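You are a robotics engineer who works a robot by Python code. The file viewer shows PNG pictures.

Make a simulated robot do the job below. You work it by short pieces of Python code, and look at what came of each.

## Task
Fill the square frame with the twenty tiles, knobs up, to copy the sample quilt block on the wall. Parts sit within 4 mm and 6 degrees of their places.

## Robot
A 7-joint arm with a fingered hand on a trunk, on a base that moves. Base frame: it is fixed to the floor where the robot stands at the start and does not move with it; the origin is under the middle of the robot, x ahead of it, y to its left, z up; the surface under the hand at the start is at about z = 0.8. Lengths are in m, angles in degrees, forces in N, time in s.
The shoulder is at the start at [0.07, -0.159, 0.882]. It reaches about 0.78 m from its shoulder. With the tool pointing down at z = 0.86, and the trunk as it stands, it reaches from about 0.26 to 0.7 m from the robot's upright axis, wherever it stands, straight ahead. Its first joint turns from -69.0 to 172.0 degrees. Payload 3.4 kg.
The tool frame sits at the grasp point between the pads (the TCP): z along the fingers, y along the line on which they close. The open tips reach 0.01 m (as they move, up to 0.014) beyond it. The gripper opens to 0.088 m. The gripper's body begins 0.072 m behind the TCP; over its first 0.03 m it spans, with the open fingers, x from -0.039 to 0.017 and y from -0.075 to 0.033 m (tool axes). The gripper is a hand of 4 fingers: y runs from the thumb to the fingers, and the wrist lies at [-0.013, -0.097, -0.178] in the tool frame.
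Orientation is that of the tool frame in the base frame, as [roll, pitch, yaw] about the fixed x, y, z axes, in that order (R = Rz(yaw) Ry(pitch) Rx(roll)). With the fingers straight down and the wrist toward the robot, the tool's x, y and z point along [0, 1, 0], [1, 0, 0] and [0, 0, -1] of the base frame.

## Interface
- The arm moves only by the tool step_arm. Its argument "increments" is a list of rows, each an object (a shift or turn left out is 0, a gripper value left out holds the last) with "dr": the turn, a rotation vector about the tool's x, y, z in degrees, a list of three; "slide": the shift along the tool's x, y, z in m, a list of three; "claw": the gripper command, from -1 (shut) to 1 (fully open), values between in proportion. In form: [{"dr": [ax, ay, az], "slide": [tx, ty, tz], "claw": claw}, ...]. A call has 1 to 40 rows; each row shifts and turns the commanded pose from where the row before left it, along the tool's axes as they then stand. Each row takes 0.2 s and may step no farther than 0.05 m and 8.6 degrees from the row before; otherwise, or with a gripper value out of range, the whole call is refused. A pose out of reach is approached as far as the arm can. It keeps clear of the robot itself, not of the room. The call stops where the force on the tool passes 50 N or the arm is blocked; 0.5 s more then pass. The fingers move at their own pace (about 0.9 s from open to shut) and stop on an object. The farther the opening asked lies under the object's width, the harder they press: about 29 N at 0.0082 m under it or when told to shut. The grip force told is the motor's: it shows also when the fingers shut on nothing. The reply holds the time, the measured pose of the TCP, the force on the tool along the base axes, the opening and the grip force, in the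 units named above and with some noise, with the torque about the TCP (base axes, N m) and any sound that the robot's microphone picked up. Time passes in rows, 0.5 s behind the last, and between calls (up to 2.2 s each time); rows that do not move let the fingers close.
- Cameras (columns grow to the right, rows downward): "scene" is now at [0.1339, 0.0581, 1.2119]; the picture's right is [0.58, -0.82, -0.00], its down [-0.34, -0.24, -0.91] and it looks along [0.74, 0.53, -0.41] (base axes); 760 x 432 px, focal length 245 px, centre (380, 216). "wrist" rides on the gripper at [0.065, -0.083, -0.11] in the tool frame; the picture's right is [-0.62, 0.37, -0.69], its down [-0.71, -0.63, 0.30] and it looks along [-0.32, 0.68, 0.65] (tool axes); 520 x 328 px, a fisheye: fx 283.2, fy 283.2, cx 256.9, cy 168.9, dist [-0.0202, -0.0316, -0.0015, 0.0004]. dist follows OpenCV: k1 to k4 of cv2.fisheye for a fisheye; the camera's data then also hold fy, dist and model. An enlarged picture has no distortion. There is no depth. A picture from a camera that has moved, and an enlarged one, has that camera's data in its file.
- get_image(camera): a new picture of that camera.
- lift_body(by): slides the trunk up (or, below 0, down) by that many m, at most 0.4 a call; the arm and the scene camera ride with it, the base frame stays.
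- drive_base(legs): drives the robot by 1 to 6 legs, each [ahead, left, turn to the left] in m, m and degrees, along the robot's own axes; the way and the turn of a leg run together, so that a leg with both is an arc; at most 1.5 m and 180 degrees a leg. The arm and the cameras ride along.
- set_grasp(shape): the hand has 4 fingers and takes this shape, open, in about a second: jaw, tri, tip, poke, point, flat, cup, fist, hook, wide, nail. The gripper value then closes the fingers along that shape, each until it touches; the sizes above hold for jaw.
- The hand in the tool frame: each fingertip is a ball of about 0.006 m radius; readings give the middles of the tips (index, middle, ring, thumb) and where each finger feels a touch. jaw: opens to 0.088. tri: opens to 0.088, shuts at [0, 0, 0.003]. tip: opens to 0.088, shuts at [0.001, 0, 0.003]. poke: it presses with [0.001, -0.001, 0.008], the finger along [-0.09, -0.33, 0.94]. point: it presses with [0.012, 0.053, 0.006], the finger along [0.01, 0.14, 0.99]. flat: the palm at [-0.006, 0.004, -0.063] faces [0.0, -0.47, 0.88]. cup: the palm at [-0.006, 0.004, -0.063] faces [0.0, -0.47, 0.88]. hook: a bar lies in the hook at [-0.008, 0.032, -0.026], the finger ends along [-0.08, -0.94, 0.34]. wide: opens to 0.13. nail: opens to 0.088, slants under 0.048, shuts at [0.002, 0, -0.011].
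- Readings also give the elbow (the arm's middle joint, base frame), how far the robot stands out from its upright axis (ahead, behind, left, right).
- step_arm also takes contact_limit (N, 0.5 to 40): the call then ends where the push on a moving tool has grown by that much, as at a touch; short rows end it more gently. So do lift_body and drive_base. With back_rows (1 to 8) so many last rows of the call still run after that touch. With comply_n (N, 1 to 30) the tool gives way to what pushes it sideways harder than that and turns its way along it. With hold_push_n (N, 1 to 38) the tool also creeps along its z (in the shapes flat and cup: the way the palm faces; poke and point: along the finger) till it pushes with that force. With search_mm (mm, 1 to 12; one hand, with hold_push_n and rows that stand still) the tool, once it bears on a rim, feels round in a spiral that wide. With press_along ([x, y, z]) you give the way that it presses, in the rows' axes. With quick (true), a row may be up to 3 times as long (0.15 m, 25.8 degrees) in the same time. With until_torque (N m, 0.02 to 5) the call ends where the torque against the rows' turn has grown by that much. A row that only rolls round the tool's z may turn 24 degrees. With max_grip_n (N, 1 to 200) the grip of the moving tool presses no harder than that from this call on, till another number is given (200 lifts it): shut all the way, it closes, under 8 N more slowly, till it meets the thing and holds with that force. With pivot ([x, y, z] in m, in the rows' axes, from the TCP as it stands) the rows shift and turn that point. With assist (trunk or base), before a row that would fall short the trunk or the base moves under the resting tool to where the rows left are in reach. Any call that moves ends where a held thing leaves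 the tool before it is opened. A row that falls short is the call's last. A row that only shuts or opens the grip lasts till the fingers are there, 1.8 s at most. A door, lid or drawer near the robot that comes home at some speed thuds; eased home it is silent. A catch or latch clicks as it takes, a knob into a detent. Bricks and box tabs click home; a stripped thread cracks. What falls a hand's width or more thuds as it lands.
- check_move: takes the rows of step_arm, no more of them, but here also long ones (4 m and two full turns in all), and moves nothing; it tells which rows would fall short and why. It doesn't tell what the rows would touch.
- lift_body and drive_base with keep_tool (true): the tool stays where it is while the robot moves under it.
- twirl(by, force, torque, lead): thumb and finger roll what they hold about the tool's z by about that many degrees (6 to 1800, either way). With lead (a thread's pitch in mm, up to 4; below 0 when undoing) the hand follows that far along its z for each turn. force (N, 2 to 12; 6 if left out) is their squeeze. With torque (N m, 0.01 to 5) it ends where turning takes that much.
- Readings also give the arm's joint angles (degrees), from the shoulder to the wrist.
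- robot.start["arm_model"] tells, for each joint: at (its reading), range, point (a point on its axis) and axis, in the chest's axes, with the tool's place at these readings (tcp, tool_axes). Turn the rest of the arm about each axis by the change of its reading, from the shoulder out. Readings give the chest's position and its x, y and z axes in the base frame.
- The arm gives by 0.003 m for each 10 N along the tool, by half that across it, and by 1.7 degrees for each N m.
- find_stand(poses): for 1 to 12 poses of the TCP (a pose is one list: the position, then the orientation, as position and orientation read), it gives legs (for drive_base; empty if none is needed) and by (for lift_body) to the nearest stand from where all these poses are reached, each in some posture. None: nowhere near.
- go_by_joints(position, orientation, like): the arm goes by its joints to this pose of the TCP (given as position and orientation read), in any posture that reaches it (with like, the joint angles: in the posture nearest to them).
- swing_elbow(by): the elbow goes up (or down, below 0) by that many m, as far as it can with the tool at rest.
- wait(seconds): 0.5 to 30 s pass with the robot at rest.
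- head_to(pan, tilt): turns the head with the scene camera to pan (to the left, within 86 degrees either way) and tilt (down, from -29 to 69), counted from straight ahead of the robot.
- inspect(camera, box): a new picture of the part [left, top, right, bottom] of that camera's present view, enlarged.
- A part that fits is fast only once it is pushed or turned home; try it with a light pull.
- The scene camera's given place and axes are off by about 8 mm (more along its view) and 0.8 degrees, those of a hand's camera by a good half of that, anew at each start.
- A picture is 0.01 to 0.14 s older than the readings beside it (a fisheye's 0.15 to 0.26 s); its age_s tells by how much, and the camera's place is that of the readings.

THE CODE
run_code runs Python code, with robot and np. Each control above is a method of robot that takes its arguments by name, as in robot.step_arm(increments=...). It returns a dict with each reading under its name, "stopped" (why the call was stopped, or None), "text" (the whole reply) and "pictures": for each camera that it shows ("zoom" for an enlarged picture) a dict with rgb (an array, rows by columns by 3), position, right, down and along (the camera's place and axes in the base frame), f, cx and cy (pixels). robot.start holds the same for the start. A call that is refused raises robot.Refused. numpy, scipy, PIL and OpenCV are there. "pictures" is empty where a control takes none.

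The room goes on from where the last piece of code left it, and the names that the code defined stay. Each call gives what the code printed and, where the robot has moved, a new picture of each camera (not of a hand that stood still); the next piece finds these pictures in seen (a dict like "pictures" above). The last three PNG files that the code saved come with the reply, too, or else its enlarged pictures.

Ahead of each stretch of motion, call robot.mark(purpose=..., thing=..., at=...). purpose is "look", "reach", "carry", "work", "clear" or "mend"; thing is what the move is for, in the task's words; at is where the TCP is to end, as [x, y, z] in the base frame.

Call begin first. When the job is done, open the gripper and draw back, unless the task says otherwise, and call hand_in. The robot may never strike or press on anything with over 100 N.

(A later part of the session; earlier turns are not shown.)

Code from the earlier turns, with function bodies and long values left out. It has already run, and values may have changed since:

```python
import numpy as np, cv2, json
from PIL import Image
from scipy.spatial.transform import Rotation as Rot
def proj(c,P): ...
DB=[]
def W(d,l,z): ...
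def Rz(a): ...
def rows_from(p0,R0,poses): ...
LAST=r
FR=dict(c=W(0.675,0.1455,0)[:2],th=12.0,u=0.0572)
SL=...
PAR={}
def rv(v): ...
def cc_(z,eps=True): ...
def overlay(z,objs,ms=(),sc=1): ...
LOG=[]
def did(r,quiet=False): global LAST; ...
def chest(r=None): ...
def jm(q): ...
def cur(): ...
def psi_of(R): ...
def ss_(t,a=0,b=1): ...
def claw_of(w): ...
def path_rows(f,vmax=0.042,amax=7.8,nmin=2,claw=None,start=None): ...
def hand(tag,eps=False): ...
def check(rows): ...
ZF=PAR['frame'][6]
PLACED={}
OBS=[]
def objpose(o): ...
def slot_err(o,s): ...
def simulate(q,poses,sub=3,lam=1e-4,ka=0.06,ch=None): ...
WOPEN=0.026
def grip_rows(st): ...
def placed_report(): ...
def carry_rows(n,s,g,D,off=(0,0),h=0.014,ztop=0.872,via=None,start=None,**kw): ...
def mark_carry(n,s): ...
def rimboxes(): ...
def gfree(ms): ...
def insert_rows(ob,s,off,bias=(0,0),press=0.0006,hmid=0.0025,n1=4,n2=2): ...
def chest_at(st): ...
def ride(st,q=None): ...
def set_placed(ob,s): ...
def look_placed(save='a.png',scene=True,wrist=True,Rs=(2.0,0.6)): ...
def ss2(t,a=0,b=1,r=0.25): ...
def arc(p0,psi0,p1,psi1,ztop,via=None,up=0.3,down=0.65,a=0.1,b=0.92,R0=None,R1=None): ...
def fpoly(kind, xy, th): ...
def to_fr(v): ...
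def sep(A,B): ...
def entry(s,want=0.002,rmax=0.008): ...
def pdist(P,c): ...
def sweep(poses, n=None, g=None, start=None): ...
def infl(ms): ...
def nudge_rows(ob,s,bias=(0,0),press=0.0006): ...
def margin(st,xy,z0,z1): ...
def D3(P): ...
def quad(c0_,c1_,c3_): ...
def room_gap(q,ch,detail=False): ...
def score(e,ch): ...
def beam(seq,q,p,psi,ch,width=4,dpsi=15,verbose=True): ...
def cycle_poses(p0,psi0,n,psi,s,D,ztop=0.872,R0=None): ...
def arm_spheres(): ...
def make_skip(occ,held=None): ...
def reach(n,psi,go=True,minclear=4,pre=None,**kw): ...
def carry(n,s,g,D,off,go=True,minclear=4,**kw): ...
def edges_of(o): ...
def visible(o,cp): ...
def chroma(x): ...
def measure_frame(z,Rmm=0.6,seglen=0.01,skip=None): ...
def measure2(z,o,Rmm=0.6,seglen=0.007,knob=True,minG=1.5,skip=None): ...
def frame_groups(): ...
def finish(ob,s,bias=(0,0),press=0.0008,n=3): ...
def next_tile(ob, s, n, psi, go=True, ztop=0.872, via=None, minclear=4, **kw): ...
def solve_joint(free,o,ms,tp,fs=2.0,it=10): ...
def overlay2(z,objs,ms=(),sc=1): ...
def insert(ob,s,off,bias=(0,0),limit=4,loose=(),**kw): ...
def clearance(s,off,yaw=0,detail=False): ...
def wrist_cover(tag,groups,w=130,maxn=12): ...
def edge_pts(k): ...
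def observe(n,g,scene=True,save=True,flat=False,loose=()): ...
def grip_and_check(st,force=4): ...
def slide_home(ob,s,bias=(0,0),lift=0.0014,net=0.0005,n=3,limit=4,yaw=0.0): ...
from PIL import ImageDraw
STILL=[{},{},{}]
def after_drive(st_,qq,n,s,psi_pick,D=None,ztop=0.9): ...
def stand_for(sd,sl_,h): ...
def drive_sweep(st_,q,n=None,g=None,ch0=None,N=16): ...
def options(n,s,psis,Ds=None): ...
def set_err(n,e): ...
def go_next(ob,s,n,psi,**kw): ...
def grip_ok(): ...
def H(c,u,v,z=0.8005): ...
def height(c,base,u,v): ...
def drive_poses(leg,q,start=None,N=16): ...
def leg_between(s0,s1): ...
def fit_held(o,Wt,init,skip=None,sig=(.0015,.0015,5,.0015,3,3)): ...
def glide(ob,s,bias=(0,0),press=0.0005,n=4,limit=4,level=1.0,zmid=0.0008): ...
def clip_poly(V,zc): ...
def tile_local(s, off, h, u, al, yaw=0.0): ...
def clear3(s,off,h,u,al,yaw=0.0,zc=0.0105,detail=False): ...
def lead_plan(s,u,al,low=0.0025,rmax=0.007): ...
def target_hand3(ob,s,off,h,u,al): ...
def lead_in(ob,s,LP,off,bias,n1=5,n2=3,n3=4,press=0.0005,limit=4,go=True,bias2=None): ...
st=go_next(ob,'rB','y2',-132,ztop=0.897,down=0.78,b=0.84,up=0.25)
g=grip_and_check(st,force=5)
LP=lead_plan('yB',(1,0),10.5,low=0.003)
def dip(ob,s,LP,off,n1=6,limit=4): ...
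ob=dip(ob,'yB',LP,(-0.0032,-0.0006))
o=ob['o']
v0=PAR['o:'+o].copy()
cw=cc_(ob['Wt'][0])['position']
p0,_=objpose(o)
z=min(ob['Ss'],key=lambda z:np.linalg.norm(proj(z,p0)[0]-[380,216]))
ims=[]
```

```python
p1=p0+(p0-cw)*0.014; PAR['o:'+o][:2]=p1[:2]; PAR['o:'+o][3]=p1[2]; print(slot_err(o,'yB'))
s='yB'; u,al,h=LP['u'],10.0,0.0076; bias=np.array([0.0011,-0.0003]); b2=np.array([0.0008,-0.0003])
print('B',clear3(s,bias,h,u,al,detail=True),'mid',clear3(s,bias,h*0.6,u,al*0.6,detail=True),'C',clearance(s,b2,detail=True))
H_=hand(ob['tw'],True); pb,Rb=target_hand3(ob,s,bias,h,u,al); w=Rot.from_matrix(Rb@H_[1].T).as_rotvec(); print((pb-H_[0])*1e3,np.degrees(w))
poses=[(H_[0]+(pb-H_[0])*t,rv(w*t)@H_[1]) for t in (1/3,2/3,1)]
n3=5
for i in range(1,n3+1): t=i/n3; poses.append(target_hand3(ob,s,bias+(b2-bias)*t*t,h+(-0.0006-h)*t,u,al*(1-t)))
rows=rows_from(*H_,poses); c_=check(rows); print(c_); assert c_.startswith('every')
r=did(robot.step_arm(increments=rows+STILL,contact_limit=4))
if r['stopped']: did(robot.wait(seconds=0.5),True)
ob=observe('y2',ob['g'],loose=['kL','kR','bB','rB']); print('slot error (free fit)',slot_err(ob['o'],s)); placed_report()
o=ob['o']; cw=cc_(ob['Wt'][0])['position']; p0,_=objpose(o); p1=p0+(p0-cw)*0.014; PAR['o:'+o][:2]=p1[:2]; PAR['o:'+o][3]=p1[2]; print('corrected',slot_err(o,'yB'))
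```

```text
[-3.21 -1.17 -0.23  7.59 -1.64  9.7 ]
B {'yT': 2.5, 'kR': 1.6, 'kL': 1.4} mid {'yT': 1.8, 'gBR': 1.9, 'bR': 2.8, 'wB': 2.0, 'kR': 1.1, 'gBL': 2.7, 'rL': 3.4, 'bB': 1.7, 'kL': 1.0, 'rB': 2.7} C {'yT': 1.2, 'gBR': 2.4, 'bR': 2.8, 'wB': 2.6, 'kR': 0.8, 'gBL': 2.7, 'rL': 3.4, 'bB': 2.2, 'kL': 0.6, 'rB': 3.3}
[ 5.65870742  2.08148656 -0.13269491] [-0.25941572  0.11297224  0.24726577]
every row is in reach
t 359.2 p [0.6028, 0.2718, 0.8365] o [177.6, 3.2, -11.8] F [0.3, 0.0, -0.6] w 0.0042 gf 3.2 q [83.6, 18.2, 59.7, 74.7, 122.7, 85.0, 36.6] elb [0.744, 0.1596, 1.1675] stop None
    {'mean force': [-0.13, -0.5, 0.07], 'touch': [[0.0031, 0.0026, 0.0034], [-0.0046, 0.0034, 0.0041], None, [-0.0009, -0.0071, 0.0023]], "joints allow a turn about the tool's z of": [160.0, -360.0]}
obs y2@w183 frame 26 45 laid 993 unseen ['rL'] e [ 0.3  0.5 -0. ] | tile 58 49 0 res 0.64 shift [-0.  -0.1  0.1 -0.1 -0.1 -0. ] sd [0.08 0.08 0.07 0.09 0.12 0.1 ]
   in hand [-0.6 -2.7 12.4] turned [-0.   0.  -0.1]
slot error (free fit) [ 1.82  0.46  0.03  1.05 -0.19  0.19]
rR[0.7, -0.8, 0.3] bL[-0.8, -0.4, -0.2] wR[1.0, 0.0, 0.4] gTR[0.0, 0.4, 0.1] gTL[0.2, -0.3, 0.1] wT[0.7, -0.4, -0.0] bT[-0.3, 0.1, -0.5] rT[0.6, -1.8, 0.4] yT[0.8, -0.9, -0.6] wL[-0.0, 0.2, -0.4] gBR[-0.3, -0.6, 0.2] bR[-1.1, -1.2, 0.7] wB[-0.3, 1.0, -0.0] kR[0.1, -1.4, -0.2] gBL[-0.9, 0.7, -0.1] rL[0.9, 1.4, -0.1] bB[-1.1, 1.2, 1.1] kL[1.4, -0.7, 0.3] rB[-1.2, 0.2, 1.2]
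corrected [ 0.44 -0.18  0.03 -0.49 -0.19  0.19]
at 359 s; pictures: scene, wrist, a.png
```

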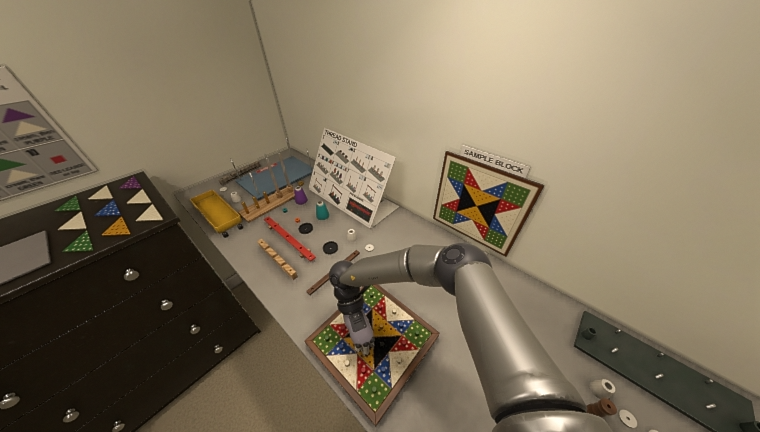

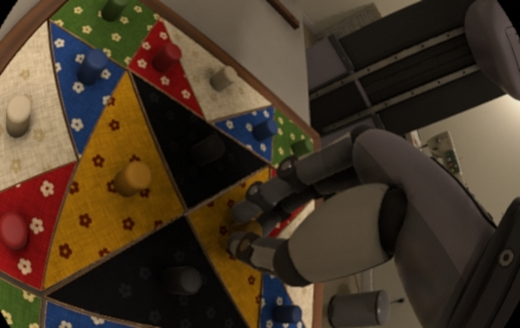

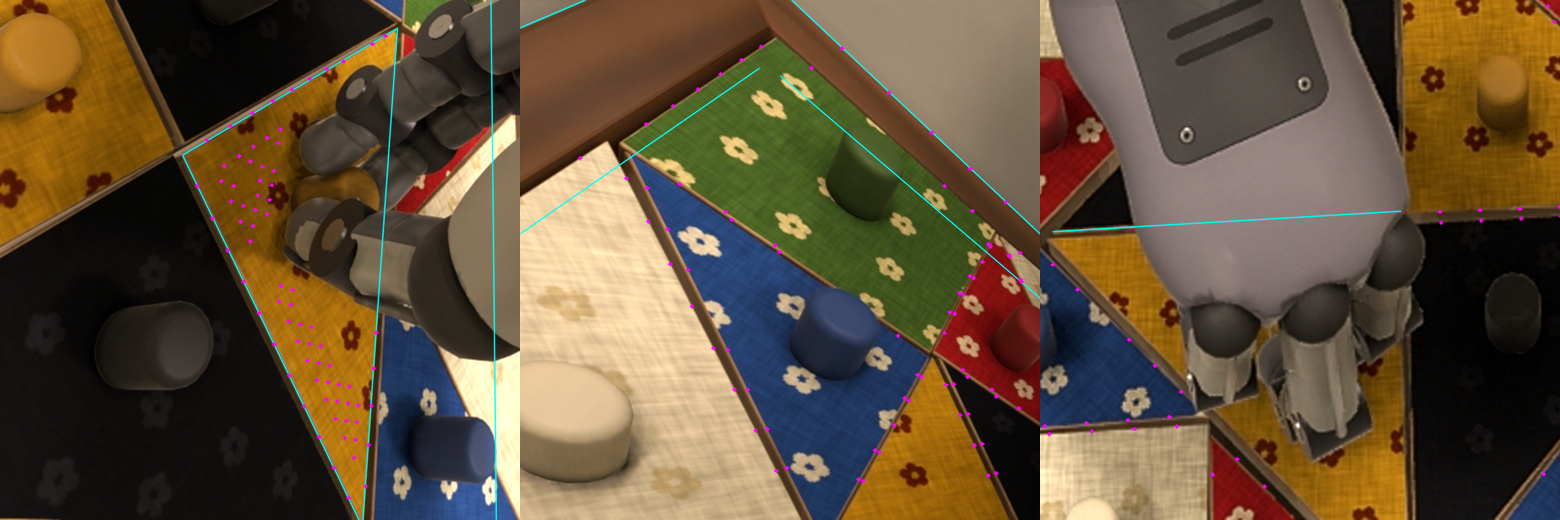

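```python
ph,Rh=cur(); up=np.array([0,0,1.]); pre=[(ph+up*0.0008,Rh),(ph+up*0.0008,Rh),(ph+up*0.005,Rh),(ph+up*0.017,Rh)]
rows0=rows_from(ph,Rh,pre); rows0[0]['claw']=claw_of(WOPEN)
end=W(0.85,-0.02,0.99); f=arc(pre[-1][0],psi_of(Rh),end,-60,0.99,R0=Rh,up=0.75,down=0.95,a=0.15,b=1.0)
rows,poses=path_rows(f,start=pre[-1],claw=lambda t:claw_of(WOPEN)+(1-claw_of(WOPEN))*ss_(t,0.25,0.8))
Q=simulate(LAST['joint angles'],pre+poses); ch=chest(); c_=check(rows0+rows); rg=min(room_gap(x,ch,True) for x in Q); sw=sweep(poses,None,None,start=pre[-1]); print(len(rows),c_,rg,Q[-1].round(0),sw,[round(p[0][2],3) for p in poses[:5]])
assert c_.startswith('every') and rg[0]>0.03 and sw[0]>5
set_placed(ob,'yB')
robot.mark(purpose='clear',thing='the finished quilt block',at=[float(x) for x in end])
did(robot.step_arm(increments=rows0),True)
r=did(robot.step_arm(increments=rows+STILL))
lp=look_placed(save='a.png',scene=True,wrist=False)
```

```text
12 every row is in reach (np.float64(0.1468888485370331), 1, 16) [124.  60.  40. 113.  94. 103.  -7.] (np.float64(11.9), 0, 'tips', 'k1') [np.float64(0.858), np.float64(0.871), np.float64(0.889), np.float64(0.91), np.float64(0.933)]
    {"joints allow a turn about the tool's z of": [160.0, -360.0]}
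t 364.5 p [0.8357, 0.1586, 0.9894] o [179.7, 0.0, 29.8] F [-0.7, 0.2, -0.1] w 0.0815 gf 0.1 q [125.6, 58.8, 38.1, 113.1, 94.9, 101.9, -6.4] elb [0.8503, -0.0217, 1.2903] stop None
    {'mean force': [0.14, 0.01, -0.06], "joints allow a turn about the tool's z of": [220.0, -140.0]}
rR[0.7, -1.0, 0.6] bL[-0.6, -0.6, -0.4] wR[0.5, -0.5, 0.3] gTR[-0.1, 0.3, -0.3] gTL[-0.0, -0.2, 0.1] wT[0.6, -0.6, 0.0] bT[-0.2, 0.1, -0.4] rT[1.2, -1.6, 0.1] yT[1.2, -1.9, -0.9] wL[-0.4, 0.4, -0.2] gBR[-0.6, -0.4, -0.1] bR[-0.8, -0.9, 0.6] wB[-0.6, 0.7, 0.1] kR[-1.1, -0.8, -0.4] gBL[-0.6, 0.7, 0.1] rL[1.0, 0.8, -0.1] bB[-0.6, 0.9, 0.5] kL[2.4, -0.8, 0.2] rB[-1.4, 0.4, 1.6] yB[0.7, 0.1, 1.2]
   pts 0 85 {'rR': 72, 'bL': 70, 'wR': 33, 'gTR': 38, 'gTL': 63, 'wT': 70, 'bT': 34, 'rT': 71, 'yT': 72, 'wL': 53, 'gBR': 24, 'bR': 34, 'wB': 22, 'kR': 71, 'gBL': 36, 'rL': 32, 'bB': 52, 'kL': 73, 'rB': 49, 'yB': 33}
at 366 s; pictures: scene, wrist, a.png
```

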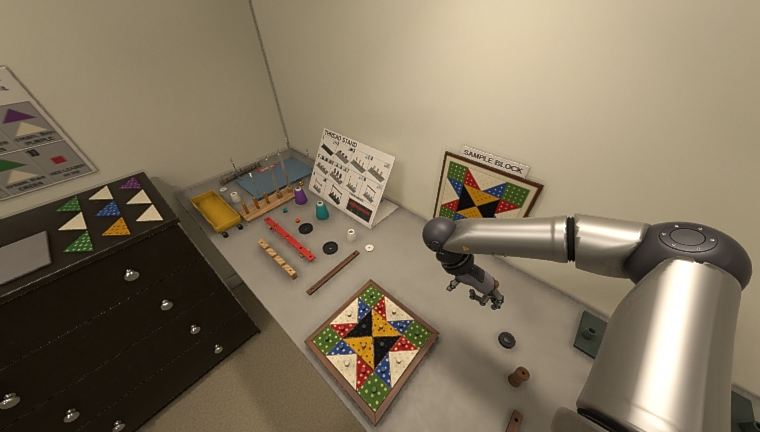

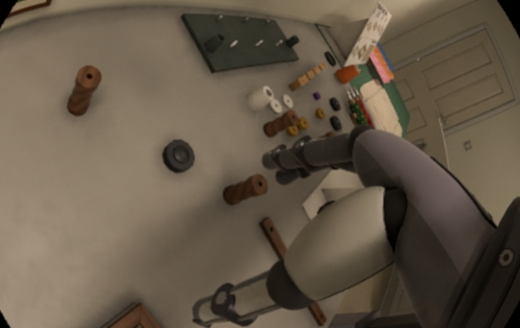

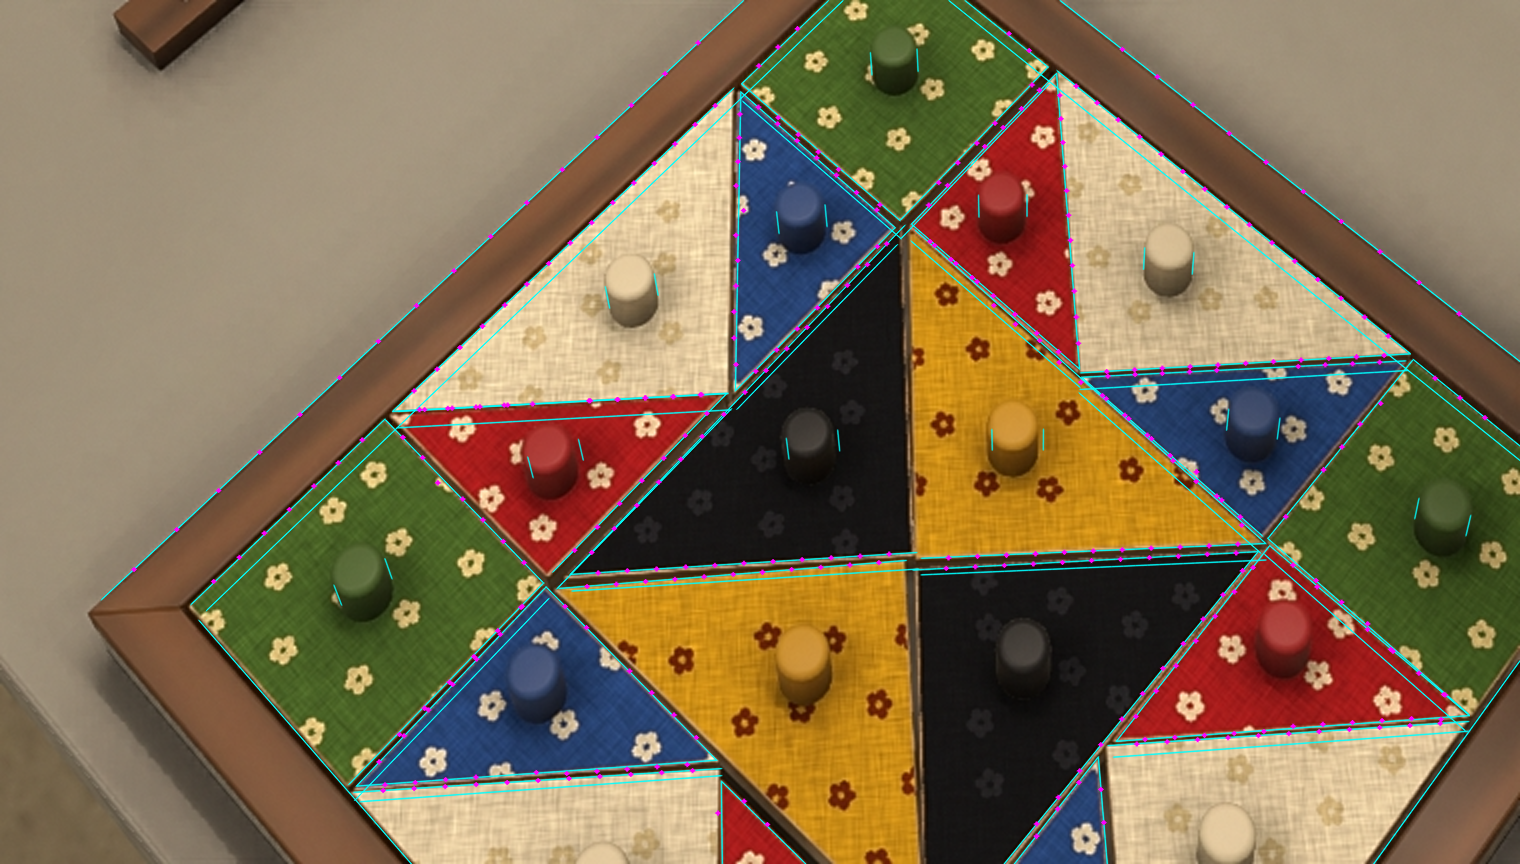

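```python
import cv2
N=700; half=0.135; gy,gx=np.mgrid[0:N,0:N]; dd=half-(gy+0.5)/N*2*half; ll=half-(gx+0.5)/N*2*half
P=np.c_[np.c_[dd.ravel(),ll.ravel()]@Rz(FR['th'])[:2,:2].T+FR['c'],np.full(N*N,ZF)]
out=np.zeros((N,N,3),np.uint8); bestm=np.full((N,N),-1e9)
for z in lp['Ss']:
    uv=proj(cc_(z),P).astype(np.float32); m=np.minimum(np.minimum(uv[:,0],759-uv[:,0]),np.minimum(uv[:,1],431-uv[:,1])).reshape(N,N)
    im=cv2.remap(z['rgb'],uv[:,0].reshape(N,N)-0.5,uv[:,1].reshape(N,N)-0.5,cv2.INTER_CUBIC); k=(m>bestm)&(m>0); out[k]=im[k]; bestm[k]=m[k]
im=Image.fromarray(out); d=ImageDraw.Draw(im)
for s,V in SL.items():
    pts=[(N/2+(x-2)*FR['u']/half*N/2,N/2+(y-2)*FR['u']/half*N/2) for x,y in V]
    for a in pts: d.ellipse([a[0]-3,a[1]-3,a[0]+3,a[1]+3],outline='cyan')
# the wall sample, from an earlier head picture in which the arm does not hide it
old=[z for z in DB if z['cam']=='scene' and z['tag']=='s134' and abs(z['f']-245)<5]
src=old[0]['rgb'] if old else None
cand=[z for z in DB if z['cam']=='scene' and abs(z['f']-245)<5 and 'rgb' in z]
zS=cand[-3]; quad=np.float32([[446,150],[545,182],[507,255],[434,217]])
M=cv2.getPerspectiveTransform(np.float32([[0,0],[N,0],[N,N],[0,N]]),quad)
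smp=cv2.warpPerspective([z for z in cand if z['tag']==OBS[-6]['ts'] or True][-8]['rgb'],M,(N,N),flags=cv2.WARP_INVERSE_MAP|cv2.INTER_CUBIC)
Image.fromarray(np.hstack([np.array(im),smp])).save('a.png')
E=np.array([slot_err(k+'@1',s)[:3] for k,s in PLACED.items()]); print(len(PLACED),len(set(PLACED.values())),all(k[0]==s[0] for k,s in PLACED.items()),'max mm',np.hypot(E[:,0],E[:,1]).max().round(1),'max deg',np.abs(E[:,2]).max())
print('max force seen',max(np.linalg.norm(x['force']) for x in LOG if 'force' in x), [x.get('sound') for x in LOG if x.get('sound')], [k for x in LOG for k in x if 'sound' in k or 'heard' in k])
```

```text
20 20 True max mm 2.5 max deg 1.59
max force seen 4.853864439804639 [] []
at 366 s; pictures: a.png
```

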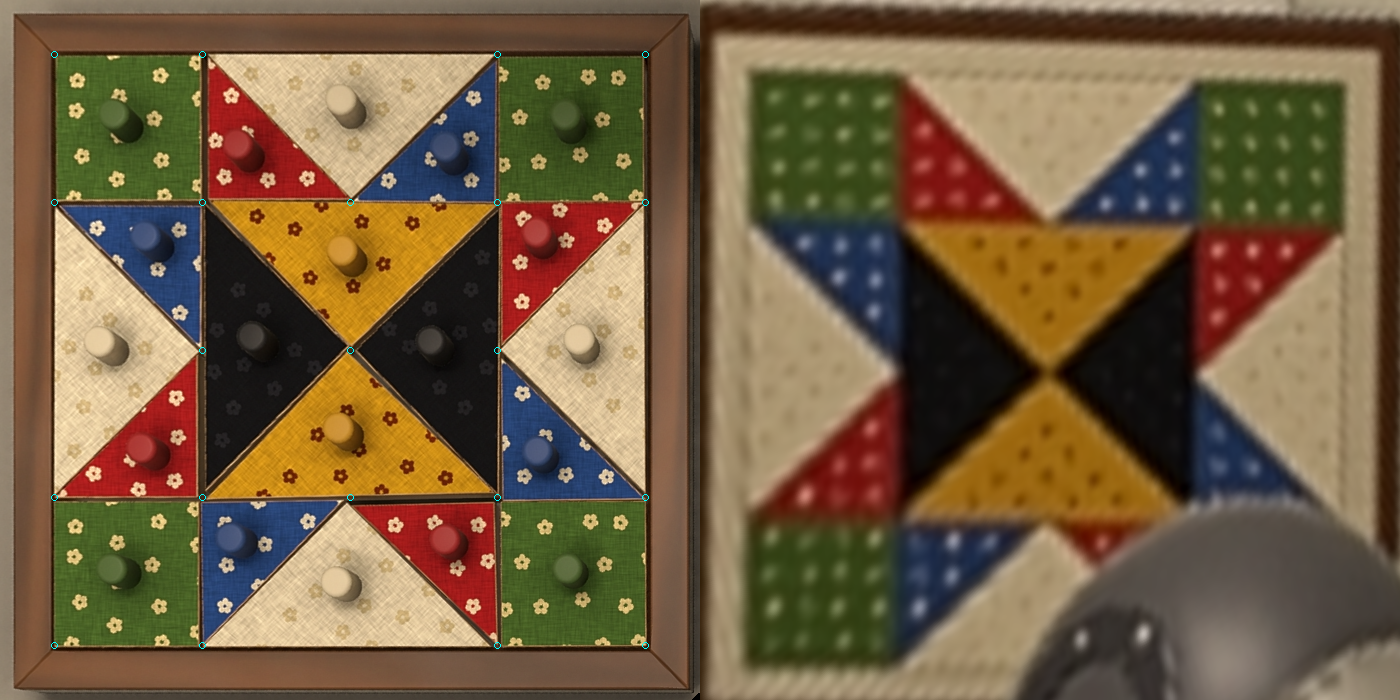

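Request:
hand_in()

```text
Handed in.
```

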